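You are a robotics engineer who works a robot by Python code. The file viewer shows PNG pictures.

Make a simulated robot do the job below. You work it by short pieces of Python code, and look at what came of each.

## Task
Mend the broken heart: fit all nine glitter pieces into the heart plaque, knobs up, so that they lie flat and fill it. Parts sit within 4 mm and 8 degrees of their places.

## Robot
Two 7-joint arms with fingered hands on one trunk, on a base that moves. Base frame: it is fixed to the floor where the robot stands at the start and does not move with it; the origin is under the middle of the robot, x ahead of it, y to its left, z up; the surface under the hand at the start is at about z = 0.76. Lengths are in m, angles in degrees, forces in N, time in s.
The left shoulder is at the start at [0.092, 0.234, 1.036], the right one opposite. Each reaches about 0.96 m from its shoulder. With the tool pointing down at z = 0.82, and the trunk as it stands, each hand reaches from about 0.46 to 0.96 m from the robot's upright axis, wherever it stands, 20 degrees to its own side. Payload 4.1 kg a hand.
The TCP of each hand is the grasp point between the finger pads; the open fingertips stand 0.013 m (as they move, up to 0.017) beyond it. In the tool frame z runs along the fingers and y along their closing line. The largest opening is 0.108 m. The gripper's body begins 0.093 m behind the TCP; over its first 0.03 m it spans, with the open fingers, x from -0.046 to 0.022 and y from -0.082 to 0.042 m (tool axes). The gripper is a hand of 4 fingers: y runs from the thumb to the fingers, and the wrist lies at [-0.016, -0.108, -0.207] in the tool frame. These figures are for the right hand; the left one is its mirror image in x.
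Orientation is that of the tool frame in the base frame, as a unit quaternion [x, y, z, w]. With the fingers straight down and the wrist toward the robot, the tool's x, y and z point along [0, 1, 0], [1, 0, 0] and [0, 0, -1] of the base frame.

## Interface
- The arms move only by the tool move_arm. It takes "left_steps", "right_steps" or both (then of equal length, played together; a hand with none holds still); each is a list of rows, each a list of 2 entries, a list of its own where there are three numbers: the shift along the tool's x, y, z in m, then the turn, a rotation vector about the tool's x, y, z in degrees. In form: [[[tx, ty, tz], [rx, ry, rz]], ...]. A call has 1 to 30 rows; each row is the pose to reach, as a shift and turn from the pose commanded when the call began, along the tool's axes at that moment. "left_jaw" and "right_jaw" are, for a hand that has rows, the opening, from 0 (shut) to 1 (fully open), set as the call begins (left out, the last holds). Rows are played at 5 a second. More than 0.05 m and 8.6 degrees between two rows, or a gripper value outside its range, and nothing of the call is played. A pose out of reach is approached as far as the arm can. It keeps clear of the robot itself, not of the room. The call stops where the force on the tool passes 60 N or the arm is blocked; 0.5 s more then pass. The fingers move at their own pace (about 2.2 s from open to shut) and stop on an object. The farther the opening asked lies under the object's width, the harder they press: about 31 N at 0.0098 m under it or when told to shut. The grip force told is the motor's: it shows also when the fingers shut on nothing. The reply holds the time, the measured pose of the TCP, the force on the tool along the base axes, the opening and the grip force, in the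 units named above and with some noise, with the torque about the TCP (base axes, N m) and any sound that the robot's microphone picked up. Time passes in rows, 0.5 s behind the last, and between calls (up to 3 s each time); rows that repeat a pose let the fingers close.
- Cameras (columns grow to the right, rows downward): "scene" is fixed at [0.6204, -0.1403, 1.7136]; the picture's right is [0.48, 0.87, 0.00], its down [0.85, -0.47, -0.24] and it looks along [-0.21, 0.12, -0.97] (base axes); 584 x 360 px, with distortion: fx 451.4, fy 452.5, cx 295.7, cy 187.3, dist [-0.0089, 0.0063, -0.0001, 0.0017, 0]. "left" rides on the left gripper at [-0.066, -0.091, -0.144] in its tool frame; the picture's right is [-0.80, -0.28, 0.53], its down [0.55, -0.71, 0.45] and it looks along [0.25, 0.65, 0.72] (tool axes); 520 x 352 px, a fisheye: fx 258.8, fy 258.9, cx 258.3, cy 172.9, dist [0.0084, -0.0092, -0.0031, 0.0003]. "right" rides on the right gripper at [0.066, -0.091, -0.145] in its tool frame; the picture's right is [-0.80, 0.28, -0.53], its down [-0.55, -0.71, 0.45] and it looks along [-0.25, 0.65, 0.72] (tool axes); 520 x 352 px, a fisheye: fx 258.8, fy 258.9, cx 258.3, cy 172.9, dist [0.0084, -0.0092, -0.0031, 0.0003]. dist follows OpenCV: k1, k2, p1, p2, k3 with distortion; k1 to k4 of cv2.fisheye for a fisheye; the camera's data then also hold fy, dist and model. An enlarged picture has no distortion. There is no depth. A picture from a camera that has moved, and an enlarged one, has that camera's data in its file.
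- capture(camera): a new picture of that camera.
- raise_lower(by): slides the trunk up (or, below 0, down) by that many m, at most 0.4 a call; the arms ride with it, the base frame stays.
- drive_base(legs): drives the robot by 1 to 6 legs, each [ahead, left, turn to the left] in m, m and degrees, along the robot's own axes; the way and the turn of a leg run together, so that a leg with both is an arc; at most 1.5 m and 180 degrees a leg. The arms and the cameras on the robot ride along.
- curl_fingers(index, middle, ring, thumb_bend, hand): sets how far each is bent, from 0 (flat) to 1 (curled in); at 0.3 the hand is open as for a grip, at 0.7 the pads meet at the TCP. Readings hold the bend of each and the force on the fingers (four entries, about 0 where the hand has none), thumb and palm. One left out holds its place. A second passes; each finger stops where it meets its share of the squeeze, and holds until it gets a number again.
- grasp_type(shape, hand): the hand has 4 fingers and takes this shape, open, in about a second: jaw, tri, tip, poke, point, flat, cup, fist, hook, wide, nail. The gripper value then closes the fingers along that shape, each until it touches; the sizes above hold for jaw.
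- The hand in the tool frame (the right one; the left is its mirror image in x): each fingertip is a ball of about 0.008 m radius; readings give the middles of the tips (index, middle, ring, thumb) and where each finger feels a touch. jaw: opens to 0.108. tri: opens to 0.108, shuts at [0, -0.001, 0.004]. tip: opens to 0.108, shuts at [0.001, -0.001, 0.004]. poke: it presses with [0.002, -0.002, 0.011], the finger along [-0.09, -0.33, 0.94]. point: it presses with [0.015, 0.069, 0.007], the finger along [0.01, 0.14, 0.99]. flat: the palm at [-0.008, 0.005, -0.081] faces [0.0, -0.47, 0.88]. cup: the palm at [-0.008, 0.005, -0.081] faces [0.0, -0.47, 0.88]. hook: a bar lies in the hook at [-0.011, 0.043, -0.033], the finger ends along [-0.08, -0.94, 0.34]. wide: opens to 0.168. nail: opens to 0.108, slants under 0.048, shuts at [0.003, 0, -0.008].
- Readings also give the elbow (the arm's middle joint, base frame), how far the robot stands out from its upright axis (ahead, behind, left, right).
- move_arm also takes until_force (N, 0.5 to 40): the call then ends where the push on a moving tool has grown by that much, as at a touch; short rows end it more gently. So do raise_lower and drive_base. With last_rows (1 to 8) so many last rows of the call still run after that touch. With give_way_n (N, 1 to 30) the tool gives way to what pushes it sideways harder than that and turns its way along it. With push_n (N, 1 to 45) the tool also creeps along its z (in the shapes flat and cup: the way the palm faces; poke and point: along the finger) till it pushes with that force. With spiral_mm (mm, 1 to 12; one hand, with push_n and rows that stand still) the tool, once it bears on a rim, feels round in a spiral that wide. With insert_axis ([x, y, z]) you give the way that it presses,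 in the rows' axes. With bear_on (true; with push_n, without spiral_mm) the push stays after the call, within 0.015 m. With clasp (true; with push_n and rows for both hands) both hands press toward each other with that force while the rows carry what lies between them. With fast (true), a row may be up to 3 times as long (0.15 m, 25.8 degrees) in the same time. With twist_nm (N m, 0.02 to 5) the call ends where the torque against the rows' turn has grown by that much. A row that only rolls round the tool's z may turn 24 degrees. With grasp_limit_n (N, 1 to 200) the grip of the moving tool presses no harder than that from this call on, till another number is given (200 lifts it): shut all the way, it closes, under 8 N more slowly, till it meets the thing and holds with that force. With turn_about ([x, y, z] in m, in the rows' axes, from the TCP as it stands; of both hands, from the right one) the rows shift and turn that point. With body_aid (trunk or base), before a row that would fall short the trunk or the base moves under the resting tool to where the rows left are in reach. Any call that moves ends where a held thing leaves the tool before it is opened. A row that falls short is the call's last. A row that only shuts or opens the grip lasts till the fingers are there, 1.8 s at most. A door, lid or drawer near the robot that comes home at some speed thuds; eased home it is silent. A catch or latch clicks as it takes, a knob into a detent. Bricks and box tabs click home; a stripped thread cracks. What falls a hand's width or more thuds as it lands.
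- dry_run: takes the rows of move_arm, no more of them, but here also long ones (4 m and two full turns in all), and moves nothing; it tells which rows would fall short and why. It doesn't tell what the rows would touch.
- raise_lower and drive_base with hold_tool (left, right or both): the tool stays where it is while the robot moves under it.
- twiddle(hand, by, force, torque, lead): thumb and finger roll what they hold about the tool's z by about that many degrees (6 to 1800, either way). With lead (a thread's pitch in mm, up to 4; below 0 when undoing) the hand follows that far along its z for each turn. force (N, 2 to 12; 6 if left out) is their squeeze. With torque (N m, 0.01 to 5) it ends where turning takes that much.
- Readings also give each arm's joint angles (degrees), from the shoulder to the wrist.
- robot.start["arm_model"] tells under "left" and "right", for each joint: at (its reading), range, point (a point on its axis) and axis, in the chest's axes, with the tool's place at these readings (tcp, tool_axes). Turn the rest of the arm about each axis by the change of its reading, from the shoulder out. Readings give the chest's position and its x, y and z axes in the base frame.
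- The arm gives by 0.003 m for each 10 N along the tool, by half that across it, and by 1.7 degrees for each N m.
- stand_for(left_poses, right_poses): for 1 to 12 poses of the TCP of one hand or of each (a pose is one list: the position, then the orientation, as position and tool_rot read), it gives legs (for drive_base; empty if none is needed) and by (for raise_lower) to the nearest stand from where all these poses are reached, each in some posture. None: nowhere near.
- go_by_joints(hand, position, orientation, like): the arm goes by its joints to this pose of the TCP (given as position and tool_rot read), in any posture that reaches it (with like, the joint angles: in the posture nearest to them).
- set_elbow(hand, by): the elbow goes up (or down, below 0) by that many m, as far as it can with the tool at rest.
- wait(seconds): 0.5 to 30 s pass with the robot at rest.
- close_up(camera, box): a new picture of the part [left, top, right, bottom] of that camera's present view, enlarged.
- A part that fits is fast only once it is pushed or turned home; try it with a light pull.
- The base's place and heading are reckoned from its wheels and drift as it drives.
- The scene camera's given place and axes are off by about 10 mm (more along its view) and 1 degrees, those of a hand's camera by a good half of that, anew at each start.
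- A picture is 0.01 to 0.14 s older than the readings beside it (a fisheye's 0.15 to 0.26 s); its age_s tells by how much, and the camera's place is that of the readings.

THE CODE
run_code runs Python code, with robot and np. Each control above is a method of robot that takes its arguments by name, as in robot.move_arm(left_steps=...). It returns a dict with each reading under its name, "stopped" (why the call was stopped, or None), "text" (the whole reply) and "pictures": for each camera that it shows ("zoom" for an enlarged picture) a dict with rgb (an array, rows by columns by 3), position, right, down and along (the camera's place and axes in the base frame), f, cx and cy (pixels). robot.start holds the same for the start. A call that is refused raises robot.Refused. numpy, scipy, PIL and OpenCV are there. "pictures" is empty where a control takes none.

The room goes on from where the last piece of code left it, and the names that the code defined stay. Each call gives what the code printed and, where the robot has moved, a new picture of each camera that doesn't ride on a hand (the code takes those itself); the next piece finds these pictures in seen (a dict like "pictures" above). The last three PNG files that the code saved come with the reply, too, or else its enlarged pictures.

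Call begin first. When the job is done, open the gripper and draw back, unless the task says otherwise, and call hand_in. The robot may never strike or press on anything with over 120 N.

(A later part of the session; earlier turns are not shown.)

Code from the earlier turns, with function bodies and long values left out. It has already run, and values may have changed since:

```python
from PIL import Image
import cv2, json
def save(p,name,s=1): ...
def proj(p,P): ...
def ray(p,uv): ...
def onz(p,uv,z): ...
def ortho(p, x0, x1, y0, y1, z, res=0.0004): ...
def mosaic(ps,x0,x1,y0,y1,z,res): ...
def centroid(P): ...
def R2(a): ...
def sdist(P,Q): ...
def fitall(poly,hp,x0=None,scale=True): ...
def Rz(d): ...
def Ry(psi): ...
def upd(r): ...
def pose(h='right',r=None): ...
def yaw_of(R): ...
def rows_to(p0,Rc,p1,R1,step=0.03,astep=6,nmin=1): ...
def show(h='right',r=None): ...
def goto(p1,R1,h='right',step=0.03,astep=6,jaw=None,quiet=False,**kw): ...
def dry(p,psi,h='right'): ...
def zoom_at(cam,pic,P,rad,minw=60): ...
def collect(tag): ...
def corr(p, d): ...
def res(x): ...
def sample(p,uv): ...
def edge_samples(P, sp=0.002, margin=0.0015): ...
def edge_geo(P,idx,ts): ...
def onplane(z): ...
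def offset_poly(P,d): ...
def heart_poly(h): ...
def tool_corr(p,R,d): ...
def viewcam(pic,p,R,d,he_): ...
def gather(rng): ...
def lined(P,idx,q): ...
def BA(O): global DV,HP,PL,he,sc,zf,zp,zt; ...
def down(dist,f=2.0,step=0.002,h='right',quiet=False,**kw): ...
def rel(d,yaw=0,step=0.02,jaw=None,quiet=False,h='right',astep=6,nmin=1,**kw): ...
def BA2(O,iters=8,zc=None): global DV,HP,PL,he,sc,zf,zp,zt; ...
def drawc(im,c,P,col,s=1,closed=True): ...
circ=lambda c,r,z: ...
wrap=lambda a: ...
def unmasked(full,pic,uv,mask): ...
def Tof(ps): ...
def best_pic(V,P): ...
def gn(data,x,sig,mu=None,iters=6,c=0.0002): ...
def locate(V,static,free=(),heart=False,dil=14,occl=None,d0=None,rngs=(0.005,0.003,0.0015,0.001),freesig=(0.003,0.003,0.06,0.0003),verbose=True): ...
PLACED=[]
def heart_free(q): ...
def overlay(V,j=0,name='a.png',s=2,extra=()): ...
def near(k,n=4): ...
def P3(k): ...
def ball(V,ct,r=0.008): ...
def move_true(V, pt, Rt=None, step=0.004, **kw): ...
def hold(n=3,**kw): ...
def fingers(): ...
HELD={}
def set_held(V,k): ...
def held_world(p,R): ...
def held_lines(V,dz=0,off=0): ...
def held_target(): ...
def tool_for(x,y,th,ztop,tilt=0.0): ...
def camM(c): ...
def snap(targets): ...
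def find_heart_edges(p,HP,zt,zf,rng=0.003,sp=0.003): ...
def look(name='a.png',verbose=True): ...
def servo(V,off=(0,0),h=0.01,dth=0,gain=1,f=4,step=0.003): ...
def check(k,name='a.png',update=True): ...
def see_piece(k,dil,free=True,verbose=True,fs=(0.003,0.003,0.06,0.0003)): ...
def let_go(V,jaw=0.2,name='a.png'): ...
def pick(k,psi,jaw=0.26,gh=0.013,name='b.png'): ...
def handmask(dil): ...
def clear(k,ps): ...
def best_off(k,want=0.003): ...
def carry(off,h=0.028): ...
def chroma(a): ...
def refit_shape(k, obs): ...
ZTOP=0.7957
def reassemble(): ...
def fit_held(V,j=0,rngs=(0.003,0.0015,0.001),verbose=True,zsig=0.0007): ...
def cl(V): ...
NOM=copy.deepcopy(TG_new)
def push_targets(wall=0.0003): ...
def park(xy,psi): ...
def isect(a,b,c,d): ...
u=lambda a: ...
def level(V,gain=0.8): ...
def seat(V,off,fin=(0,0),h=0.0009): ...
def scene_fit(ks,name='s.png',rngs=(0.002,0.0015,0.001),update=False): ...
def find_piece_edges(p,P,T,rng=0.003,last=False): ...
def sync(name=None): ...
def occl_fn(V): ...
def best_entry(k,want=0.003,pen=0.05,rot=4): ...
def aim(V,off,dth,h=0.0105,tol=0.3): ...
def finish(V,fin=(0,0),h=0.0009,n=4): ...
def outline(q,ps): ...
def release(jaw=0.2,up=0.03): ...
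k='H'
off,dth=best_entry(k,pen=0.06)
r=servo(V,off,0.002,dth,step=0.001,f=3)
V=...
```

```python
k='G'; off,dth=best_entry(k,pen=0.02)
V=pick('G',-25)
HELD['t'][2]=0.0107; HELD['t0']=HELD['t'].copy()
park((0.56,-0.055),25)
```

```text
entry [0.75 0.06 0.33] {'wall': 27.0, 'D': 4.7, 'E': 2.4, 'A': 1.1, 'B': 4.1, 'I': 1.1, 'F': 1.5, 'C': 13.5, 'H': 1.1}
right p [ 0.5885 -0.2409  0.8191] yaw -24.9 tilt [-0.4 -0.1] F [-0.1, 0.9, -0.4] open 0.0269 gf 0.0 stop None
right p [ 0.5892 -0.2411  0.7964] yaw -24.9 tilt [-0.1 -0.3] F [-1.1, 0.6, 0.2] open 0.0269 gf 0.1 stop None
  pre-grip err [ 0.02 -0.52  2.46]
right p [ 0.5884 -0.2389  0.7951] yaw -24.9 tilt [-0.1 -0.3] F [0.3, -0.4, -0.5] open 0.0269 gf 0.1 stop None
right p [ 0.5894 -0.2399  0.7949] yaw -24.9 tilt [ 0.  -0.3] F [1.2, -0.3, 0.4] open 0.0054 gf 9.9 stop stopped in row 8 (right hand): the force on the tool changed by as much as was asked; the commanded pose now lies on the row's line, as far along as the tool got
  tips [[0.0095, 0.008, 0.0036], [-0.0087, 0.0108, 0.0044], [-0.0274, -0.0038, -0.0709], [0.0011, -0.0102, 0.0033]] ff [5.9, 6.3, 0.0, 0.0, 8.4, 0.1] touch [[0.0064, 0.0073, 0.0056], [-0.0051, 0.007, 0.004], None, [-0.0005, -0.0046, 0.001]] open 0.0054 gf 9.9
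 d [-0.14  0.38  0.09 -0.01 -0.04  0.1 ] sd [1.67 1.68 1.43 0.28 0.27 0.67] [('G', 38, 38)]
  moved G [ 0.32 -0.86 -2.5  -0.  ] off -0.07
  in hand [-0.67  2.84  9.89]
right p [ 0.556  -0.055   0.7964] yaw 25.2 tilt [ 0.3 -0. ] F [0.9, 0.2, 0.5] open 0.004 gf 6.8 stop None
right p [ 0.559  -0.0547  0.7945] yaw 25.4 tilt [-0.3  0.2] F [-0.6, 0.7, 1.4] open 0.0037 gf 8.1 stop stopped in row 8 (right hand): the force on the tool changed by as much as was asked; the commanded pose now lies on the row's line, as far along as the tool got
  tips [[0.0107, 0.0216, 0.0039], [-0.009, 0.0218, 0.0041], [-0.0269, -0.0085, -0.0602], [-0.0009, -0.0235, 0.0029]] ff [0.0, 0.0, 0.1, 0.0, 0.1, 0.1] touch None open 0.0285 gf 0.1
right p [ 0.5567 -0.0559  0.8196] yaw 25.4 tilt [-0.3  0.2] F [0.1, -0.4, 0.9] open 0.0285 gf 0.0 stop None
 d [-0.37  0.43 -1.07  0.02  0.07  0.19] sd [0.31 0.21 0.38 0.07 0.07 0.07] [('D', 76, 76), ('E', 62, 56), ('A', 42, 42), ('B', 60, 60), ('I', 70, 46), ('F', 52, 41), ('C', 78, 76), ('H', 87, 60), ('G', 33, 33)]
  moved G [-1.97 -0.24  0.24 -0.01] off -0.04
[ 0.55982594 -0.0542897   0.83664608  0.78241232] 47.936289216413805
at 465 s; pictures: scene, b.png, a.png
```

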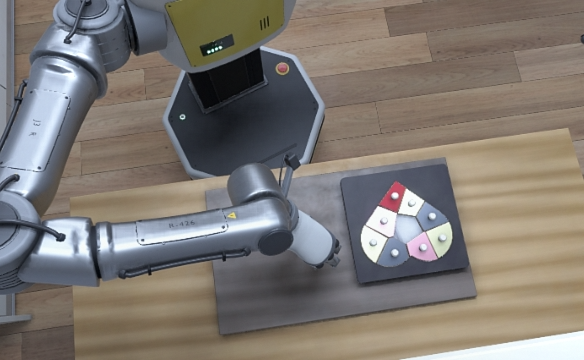

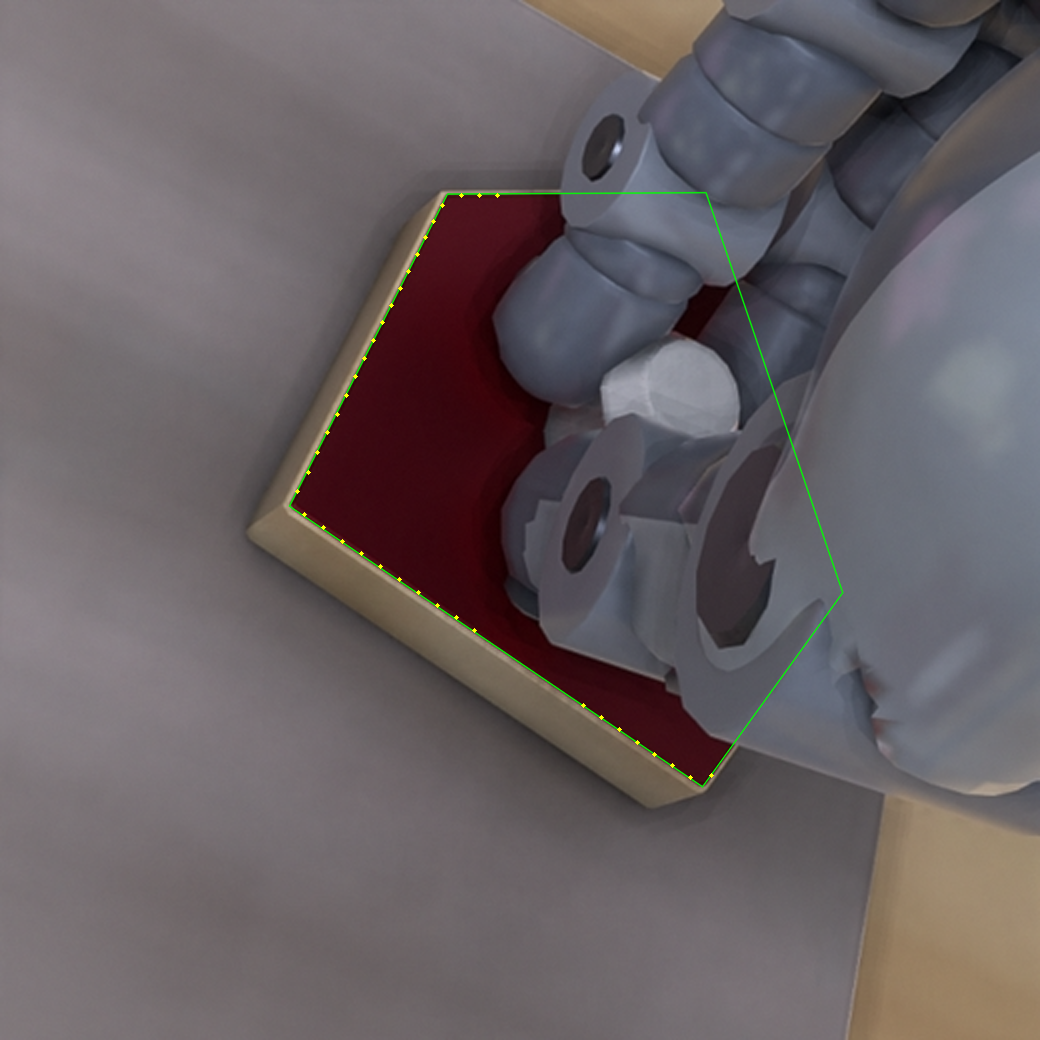

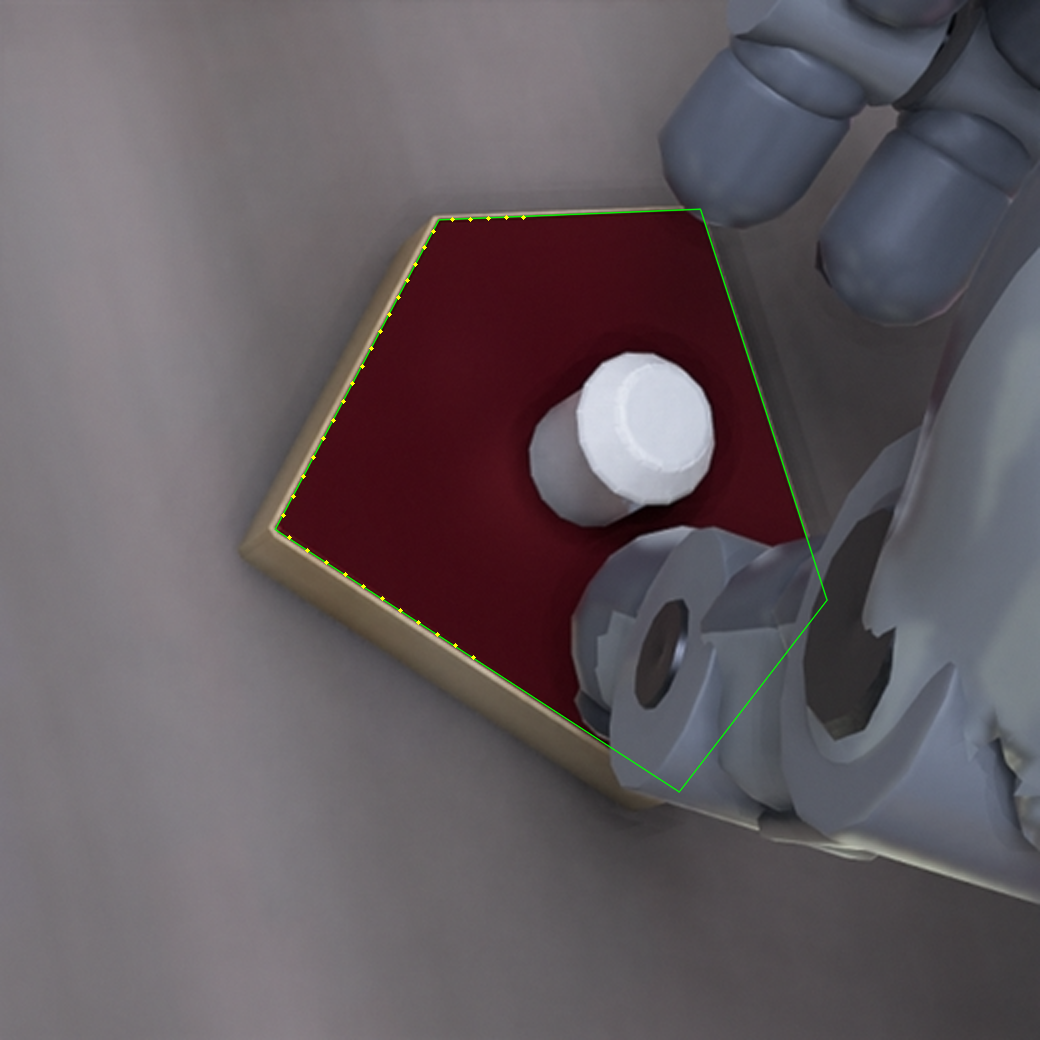

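```python
V=pick('G',2)
V=carry(off)
servo(V,off,0.0125,dth); V=look(None); V=level(V); V=aim(V,off,dth,h=0.011,tol=0.35); V=look(); cl(V)
```

```text
right p [ 0.558  -0.0557  0.8192] yaw 2.5 tilt [0.1 0.1] F [-0.8, -0.2, 0.3] open 0.0285 gf 0.0 stop None
right p [ 0.559  -0.0539  0.7991] yaw 2.6 tilt [ 0.2 -0.2] F [-0.6, 0.1, 0.4] open 0.0285 gf 0.1 stop None
  pre-grip err [-0.29 -0.27  2.28]
right p [ 0.5577 -0.0534  0.7972] yaw 2.6 tilt [ 0.2 -0.2] F [0.0, 0.2, -0.2] open 0.0285 gf 0.0 stop None
right p [ 0.5577 -0.0538  0.7946] yaw 2.6 tilt [ 0.2 -0.2] F [-0.9, -0.4, 2.2] open 0.007 gf 7.6 stop None
  tips [[0.0087, 0.0115, 0.0046], [-0.01, 0.0087, 0.0037], [-0.0271, -0.0056, -0.0713], [0.0011, -0.009, 0.0031]] ff [3.7, 3.9, 0.0, 0.1, 6.0, 0.0] touch [[0.0053, 0.0074, 0.0011], [-0.0053, 0.0078, 0.003], None, [0.0016, -0.0057, 0.002]] open 0.007 gf 7.6
 d [ 0.83  0.98 -0.59 -0.04 -0.24  0.07] sd [0.35 0.2  0.45 0.1  0.09 0.09] [('D', 74, 74), ('I', 68, 50), ('F', 47, 44), ('C', 78, 71), ('H', 88, 66), ('G', 34, 34)]
  moved G [-0.17  0.85 -1.13 -0.01] off -0.06
  in hand [-0.03  2.51  9.64]
right p [0.615  0.1327 0.8334] yaw 30.7 tilt [0. 0.] F [0.2, 0.7, 0.7] open 0.0064 gf 7.4 stop None
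  tips [[0.0096, 0.0104, 0.004], [-0.0091, 0.0089, 0.0039], [-0.0271, -0.0056, -0.0713], [0.0011, -0.009, 0.0031]] ff [3.1, 3.8, 0.1, 0.0, 6.1, 0.0] touch [[0.0063, 0.0075, 0.0023], [-0.0052, 0.006, 0.0033], None, [0.0016, -0.0078, 0.0036]] open 0.0064 gf 7.4
 held [ 0.49  0.2   0.09  0.52  0.06 -1.19 -0.01] sd [0.2 0.3 0.6 0.7 0.8 0.3] 35 34 69
 d [-0.18  0.14 -0.55  0.2  -0.03  0.13] n 501 | err mm,deg [0.19 0.23 1.27] above floor 26.1 tilt [1.  0.3]
right p [0.6156 0.1312 0.8203] yaw 30.1 tilt [-0.5  0. ] F [0.2, 0.1, -1.0] open 0.0069 gf 7.8 stop None
 held [ 0.35 -0.34 -0.04  2.21  0.27 -1.3   0.01] sd [0.2 0.3 0.6 0.6 0.8 0.3] 37 35 72
 d [ 0.18  0.73 -1.68  0.19  0.05  0.13] n 480 | err mm,deg [ 0.87 -0.96  0.87] above floor 12.6 tilt [3.  0.8]
right p [0.6154 0.1327 0.8208] yaw 29.7 tilt [2.  0.9] F [0.5, -0.4, -0.3] open 0.0065 gf 7.3 stop None
 held [ 0.38 -0.37 -0.03  3.06  0.43 -1.32  0.  ] sd [0.2 0.3 0.6 0.6 0.8 0.3] 37 36 73
 d [ 1.33 -0.44 -2.53  0.17  0.01  0.09] n 486 | err mm,deg [ 0.83 -0.27  0.59] above floor 13.3 tilt [1.5 0.4]
right p [0.6149 0.1315 0.8164] yaw 29.7 tilt [1.9 0.8] F [0.3, 0.5, 0.7] open 0.0065 gf 7.3 stop None
 d [ 1.69  0.03 -0.84  0.22 -0.    0.24] n 469 | err mm,deg [ 0.51 -0.46  0.61] above floor 10.5 tilt [1.3 0.4]
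right p [0.6148 0.1327 0.818 ] yaw 29.3 tilt [2.1 0.9] F [-0.6, -0.3, -0.2] open 0.0057 gf 7.1 stop None
 d [-0.41 -0.39 -1.1   0.15  0.05  0.1 ] n 487 | err mm,deg [ 1.26 -0.04  0.77] above floor 11.3 tilt [0.4 0.6]
right p [0.6158 0.1327 0.8186] yaw 28.9 tilt [2.3 0.8] F [0.7, -1.1, 0.6] open 0.0058 gf 6.1 stop None
 d [ 1.13 -0.29 -1.3   0.1  -0.05  0.11] n 488 | err mm,deg [0.96 0.71 0.54] above floor 11.3 tilt [ 0.  -1.1]
right p [0.6153 0.1326 0.8178] yaw 28.9 tilt [2.3 0.8] F [0.4, -0.2, -0.6] open 0.0059 gf 6.7 stop None
 d [-0.46 -0.41 -1.68  0.11  0.02  0.16] n 471 | err mm,deg [ 0.44 -0.36  0.5 ] above floor 11.1 tilt [ 0.3 -1.1]
  clear {'wall': 27.2, 'D': 4.4, 'E': 2.5, 'A': 1.4, 'B': 4.6, 'I': 1.3, 'F': 1.3, 'C': 13.0, 'H': 0.6}
 held [ 0.44 -0.23 -0.11  1.94  1.28 -2.08  0.01] sd [0.2 0.3 0.6 0.6 0.8 0.3] 37 34 71
 d [-0.5  -0.46 -1.58  0.1   0.01  0.15] n 471 | err mm,deg [ 0.36 -0.35  0.48] above floor 11.1 tilt [ 0.7 -0.9]
  clear {'wall': 27.3, 'D': 4.3, 'E': 2.4, 'A': 1.4, 'B': 4.6, 'I': 1.4, 'F': 1.4, 'C': 13.0, 'H': 0.6}
at 493 s; pictures: scene, b.png, a.png
```

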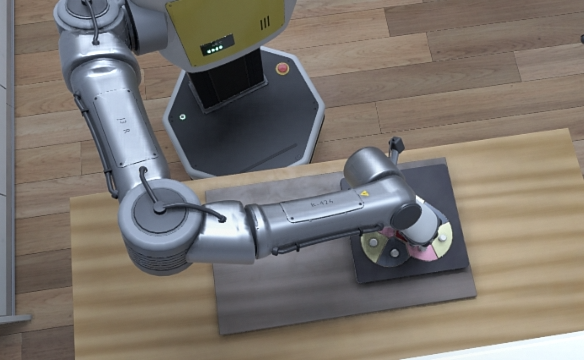

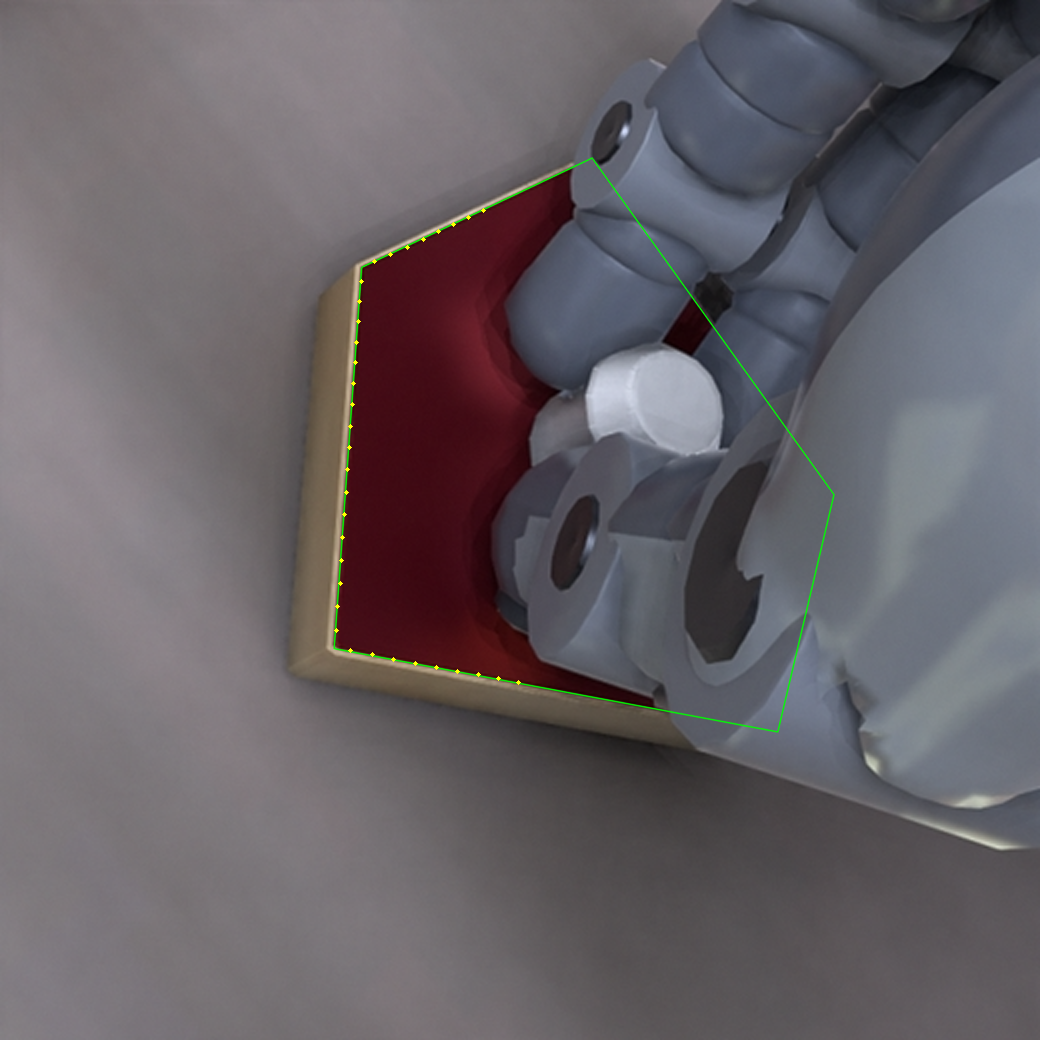

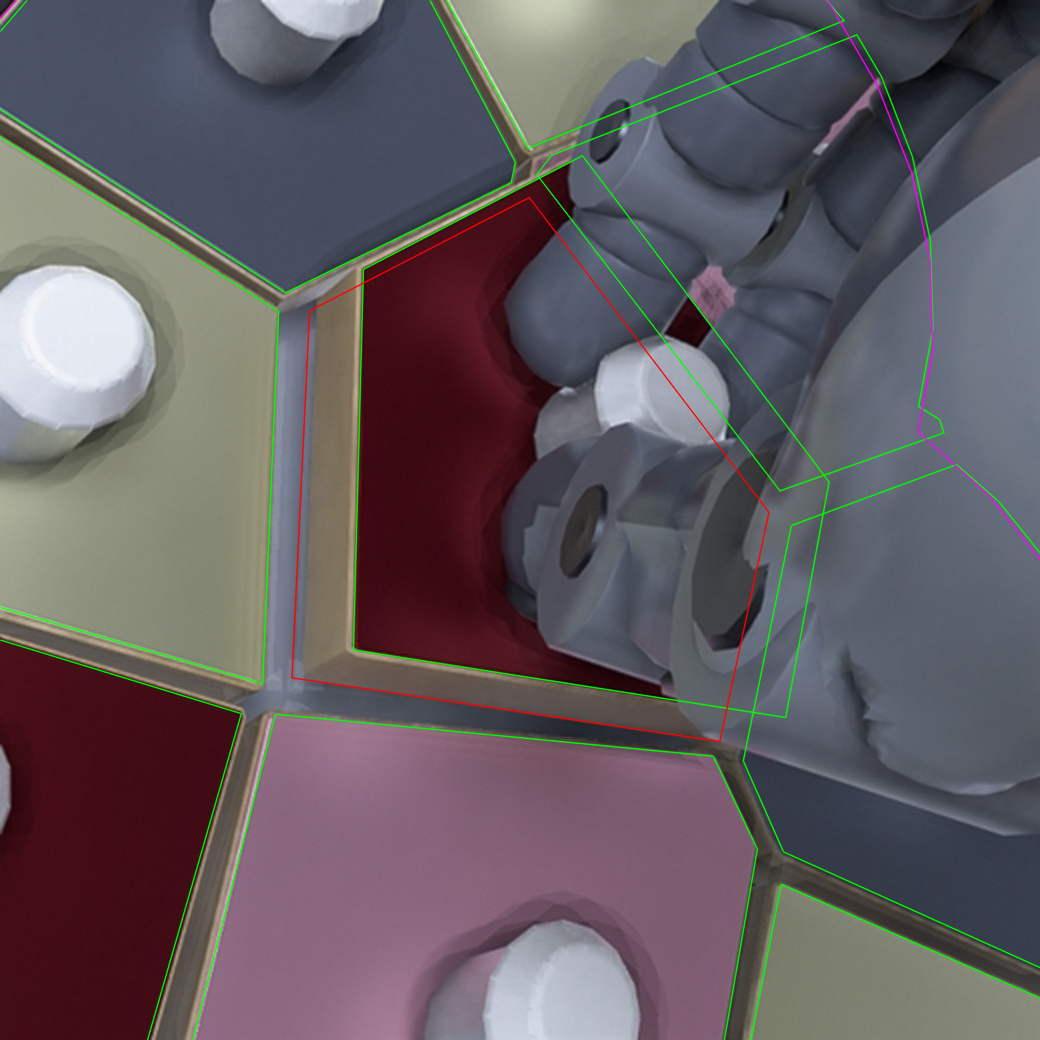

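```python
r=servo(V,(0.0005,0.0001),0.0015,dth,step=0.001,f=3); fingers(); V=look(); cl(V)
```

```text
right p [0.6151 0.1316 0.8085] yaw 28.9 tilt [2.3 0.8] F [0.0, 0.4, -0.5] open 0.0069 gf 6.7 stop None
  tips [[0.0096, 0.0104, 0.004], [-0.0091, 0.0089, 0.0039], [-0.0271, -0.0056, -0.0713], [0.0009, -0.0092, 0.0026]] ff [3.4, 3.2, 0.0, 0.1, 4.7, 0.0] touch [[0.0067, 0.0068, 0.0022], [-0.0047, 0.0066, 0.0033], None, [0.0006, -0.0046, 0.0025]] open 0.0069 gf 6.7
 held [ 0.29  0.1  -0.08  0.91  0.42 -2.45  0.01] sd [0.3 0.4 0.7 1.2 1.3 0.5] 37 0 37
 d [ 1.74  0.58 -2.25  0.18  0.06  0.11] n 435 | err mm,deg [0.99 0.44 0.85] above floor 1.4 tilt [-0.6 -0.6]
  clear {'wall': 26.7, 'D': 4.9, 'E': 2.5, 'A': 0.5, 'B': 3.6, 'I': 0.6, 'F': 1.6, 'C': 14.0, 'H': 1.7}
at 496 s; pictures: scene, a.png
```

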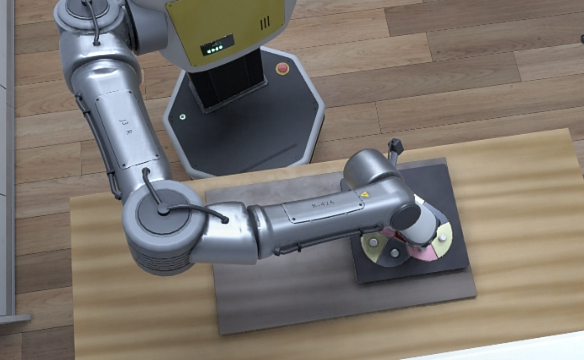

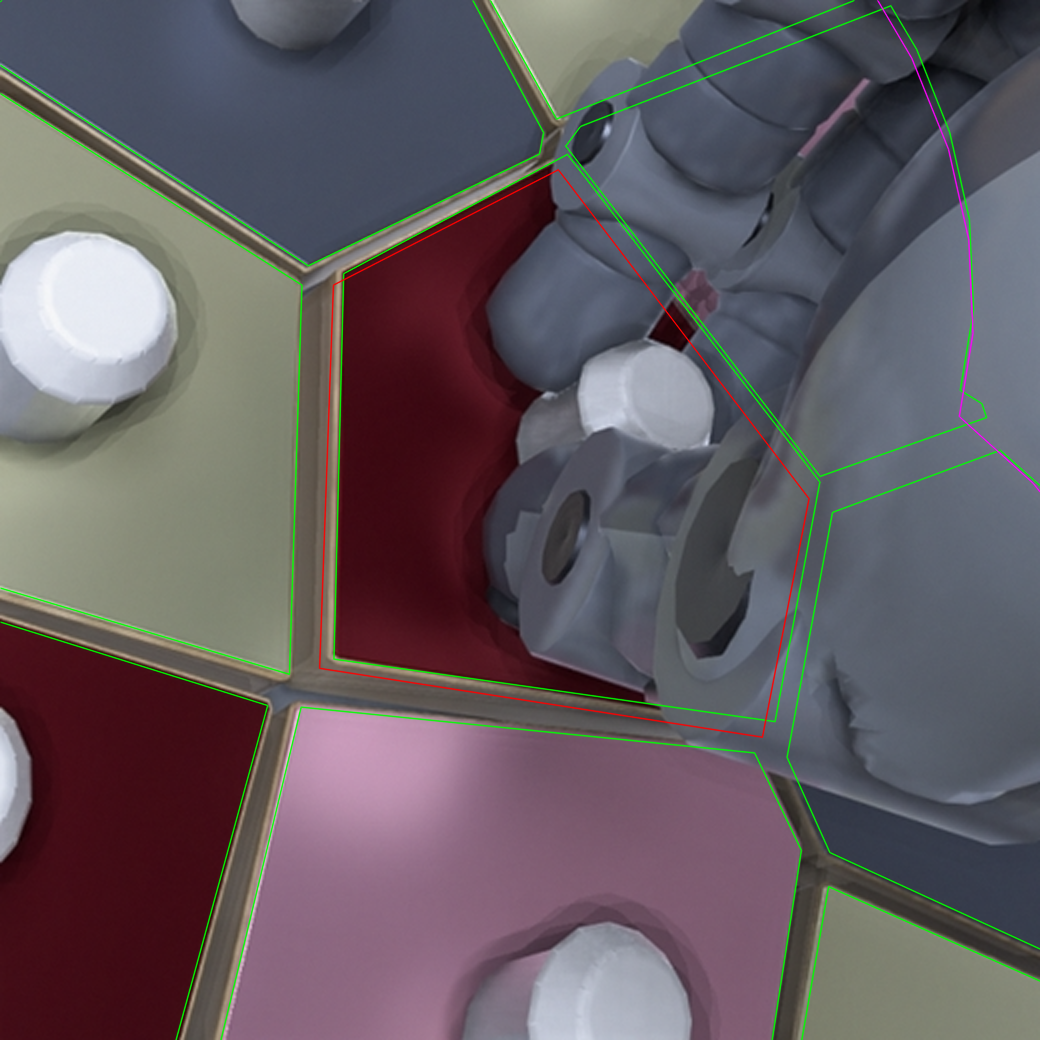

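```python
V=finish(V,(0.0002,0.0),h=0.0006,n=2); V=let_go(V,name=None)
ims=[]
for p,psi in [([0.62,0.03,0.85],5),([0.63,0.06,0.86],45)]:
    goto([*p[:2],0.87],Ry(psi),quiet=True); goto(p,Ry(psi),quiet=True)
    V=snap([(P3(q),0.048) for q in PLACED]+[(np.array([0.615,0.135,ZTOP]),0.11)])
    locate(V,[],free=PLACED,heart=False,dil=10,occl=occl_fn(V),rngs=(0.003,0.0015,0.001),freesig=(0.0002,0.0002,0.01,0.002),verbose=False)
    print({q:round(float(ps[3]-ZTOP)*1000,1) for q,ps in V['new'].items()})
    ims.append(cv2.resize(np.array(V['z'][-1][1]['rgb']),(800,800),interpolation=cv2.INTER_CUBIC))
Image.fromarray(np.hstack(ims)).save('a.png')
goto([0.52,-0.3,0.98],Ry(0),jaw=1.0)
out=scene_fit(PLACED)
for q,ps in out.items(): print(q,'vs nominal',np.r_[(ps[:2]-NOM[q][:2])*1000,wrap(np.degrees(ps[2]-NOM[q][2]))].round(1))
```

```text
right p [0.6141 0.133  0.8072] yaw 28.0 tilt [2.  0.5] F [0.0, -0.5, 0.2] open 0.006 gf 6.9 stop None
 held [ 0.18  0.09 -0.03  1.17  0.16 -2.33  0.  ] sd [0.3 0.4 0.7 1.2 1.2 0.5] 37 0 37
 d [ 1.17  0.17 -0.48  0.15  0.    0.22] n 428 | err mm,deg [ 0.31  0.36 -0.17] above floor 0.4 tilt [-0.4 -0.2]
  clear {'wall': 27.6, 'D': 4.2, 'E': 1.7, 'A': 0.9, 'B': 4.1, 'I': 1.3, 'F': 2.1, 'C': 13.5, 'H': 0.8}
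  tips [[0.0102, 0.0192, 0.0039], [-0.0088, 0.0184, 0.0046], [-0.0272, -0.0073, -0.06], [-0.0016, -0.02, 0.0028]] ff [0.0, 0.1, 0.1, 0.0, 0.0, 0.1] touch None open 0.0229 gf 0.0
right p [0.6131 0.1319 0.8369] yaw 28.0 tilt [2.  0.5] F [0.0, 0.8, -0.1] open 0.0225 gf 0.1 stop None
  D n 87 err [-0.52  0.19  0.06] dz -0.12 off 0.04
  E n 84 err [-0.59 -0.3   0.87] dz -0.01 off 0.06
  A n 87 err [-0.63 -0.14 -0.03] dz 0.00 off 0.07
  B n 42 err [-1.81  0.33  0.84] dz -0.01 off -0.02
  I n 0 err [0.14 0.87 0.18] dz 0.00 off 0.00
  F n 10 err [-0.42 -0.54 -0.43] dz -0.01 off 0.03
  C n 87 err [-0.58 -0.3  -0.36] dz 0.01 off 0.14
  H n 82 err [ 0.07 -0.14  1.8 ] dz 0.01 off 0.09
  G n 40 err [0.95 0.97 0.11] dz 0.01 off -0.05
  heart n 0 [ 0.76  0.23 -1.98  0.13  0.23  0.1 ]
{'D': -0.1, 'E': 0.0, 'A': 0.2, 'B': 0.1, 'I': -0.2, 'F': -0.2, 'C': 0.1, 'H': 0.1, 'G': 0.2}
{'D': -0.3, 'E': 0.3, 'A': 0.1, 'B': -0.1, 'I': -0.0, 'F': -0.1, 'C': 0.9, 'H': 0.1, 'G': 0.1}
right p [ 0.5195 -0.3003  0.98  ] yaw 0.3 tilt [-0.2 -0.2] F [-0.8, -0.1, -0.9] open 0.1059 gf 0.0 stop None
 scene D n 87 87 err [-0.34  0.21  0.08] vs hand [-0.   -0.01 -0.  ] off 0.11
 scene E n 84 84 err [-0.56 -0.23  0.87] vs hand [ 0.01 -0.01 -0.02] off -0.04
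 scene A n 63 63 err [-0.27 -0.    0.06] vs hand [ 0.47  0.22 -0.1 ] off 0.06
 scene B n 86 77 err [-1.43  0.26  0.86] vs hand [ 0.12  0.11 -0.29] off 0.08
 scene I n 83 63 err [ 0.35  1.04 -0.59] vs hand [ 0.21  0.17 -0.78] off 0.04
 scene F n 85 85 err [-0.1  -0.36 -0.19] vs hand [ 0.   -0.03 -0.02] off 0.12
 scene C n 88 84 err [-0.48 -0.13 -0.16] vs hand [-0.07 -0.03 -0.03] off -0.09
 scene H n 67 55 err [-0.19  0.19  1.51] vs hand [-0.24 -0.07 -0.37] off 0.56
 scene G n 87 87 err [ 1.33  0.98 -0.  ] vs hand [ 0.39  0.   -0.11] off -0.01
D vs nominal [-1.1  0.3  0.1]
E vs nominal [-1.   0.2  0.9]
A vs nominal [-0.2  0.7  0.1]
B vs nominal [-0.9  0.8  0.9]
I vs nominal [ 1.   1.  -0.5]
F vs nominal [ 0.4 -0.8 -0.2]
C vs nominal [-0.5 -0.9 -0.1]
H vs nominal [-0.5 -0.2  1.5]
G vs nominal [1.4 1.  0. ]
at 512 s; pictures: scene, a.png, s.png
```

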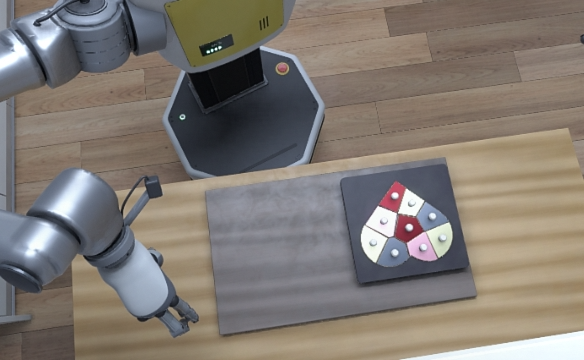

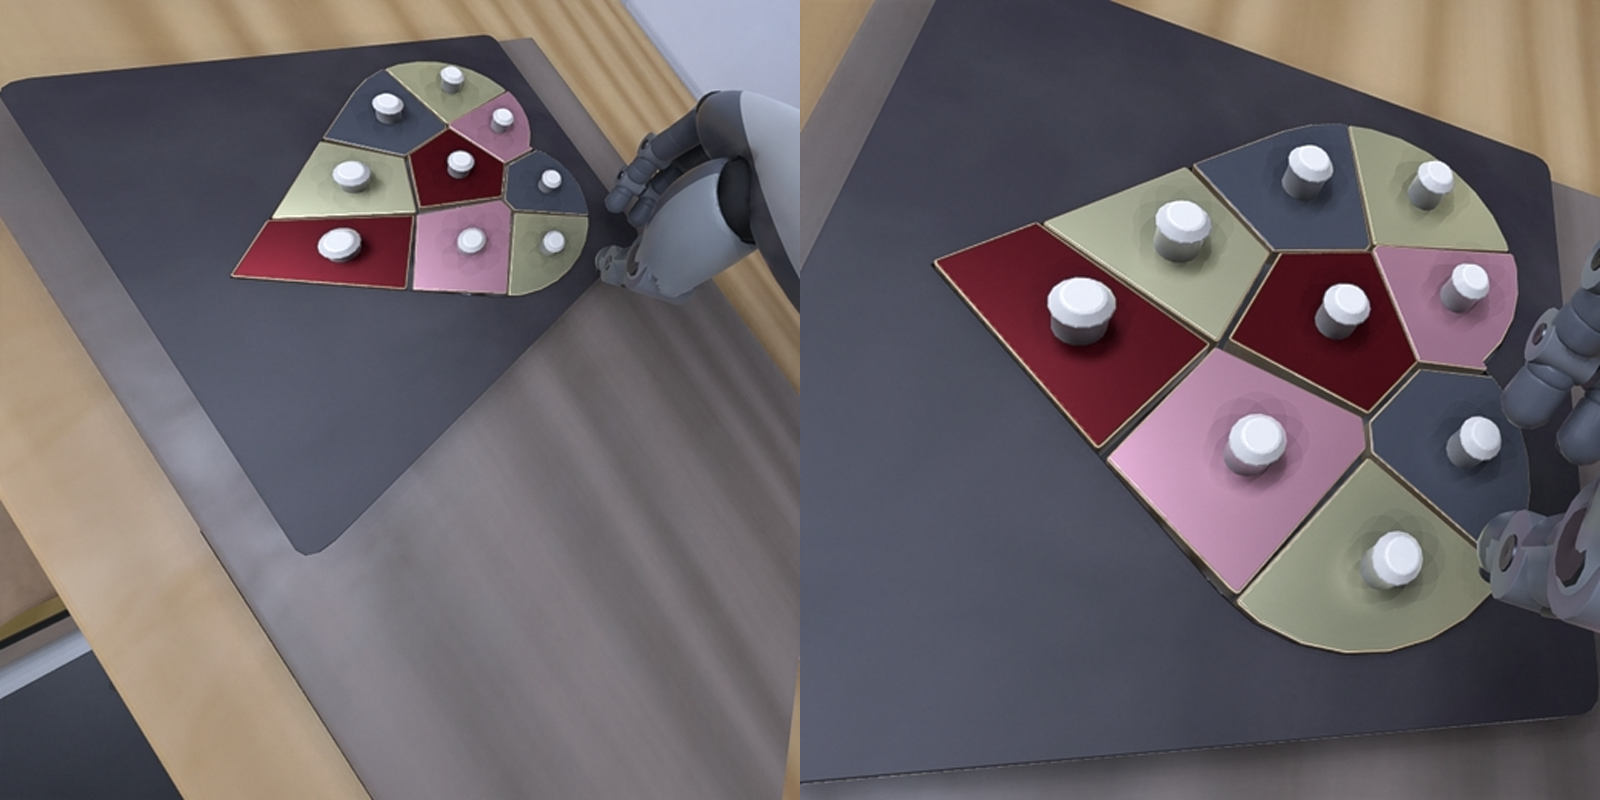

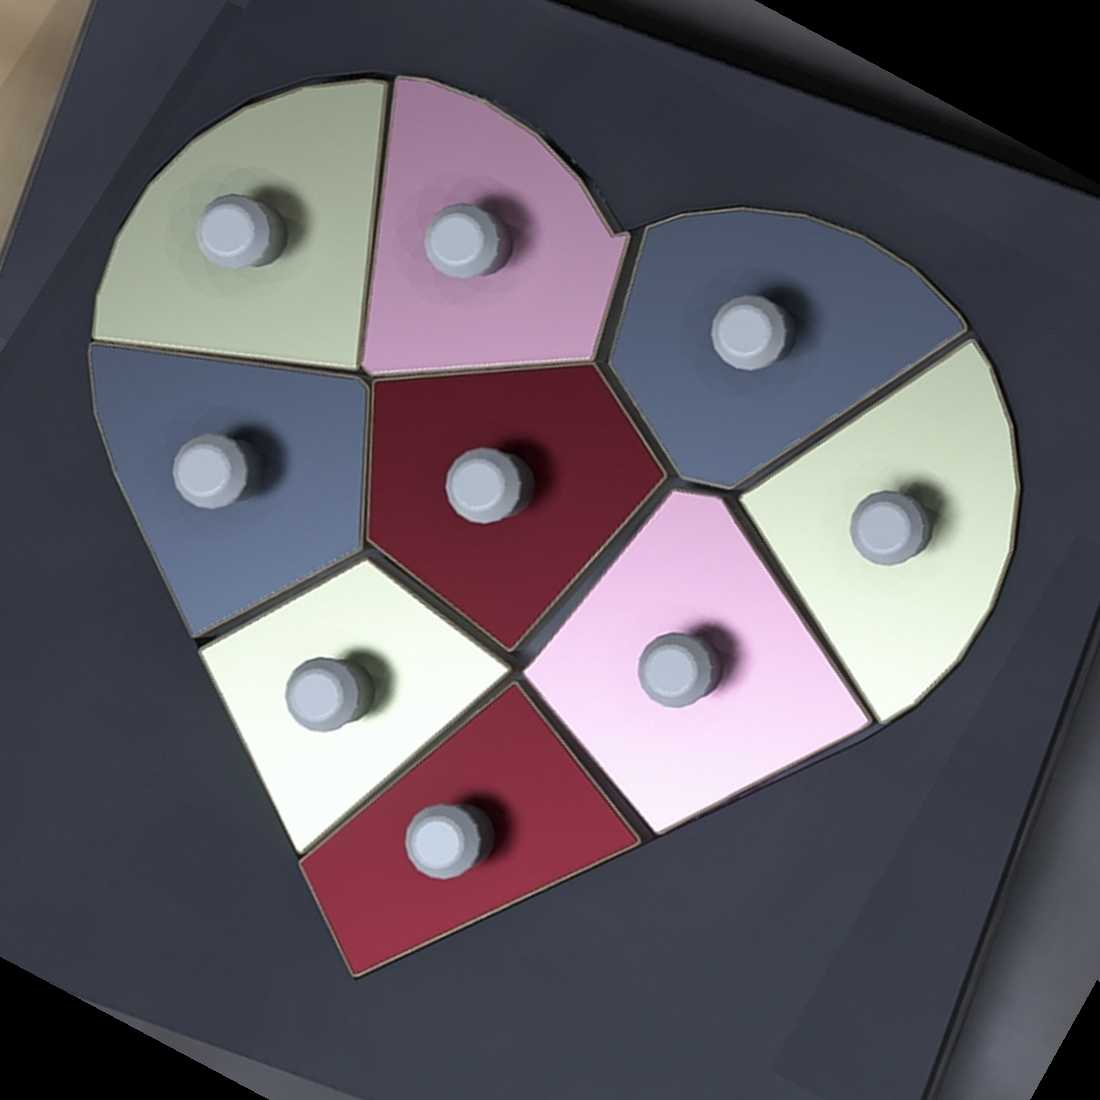

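Request:
hand_in()

```text
Handed in.
```

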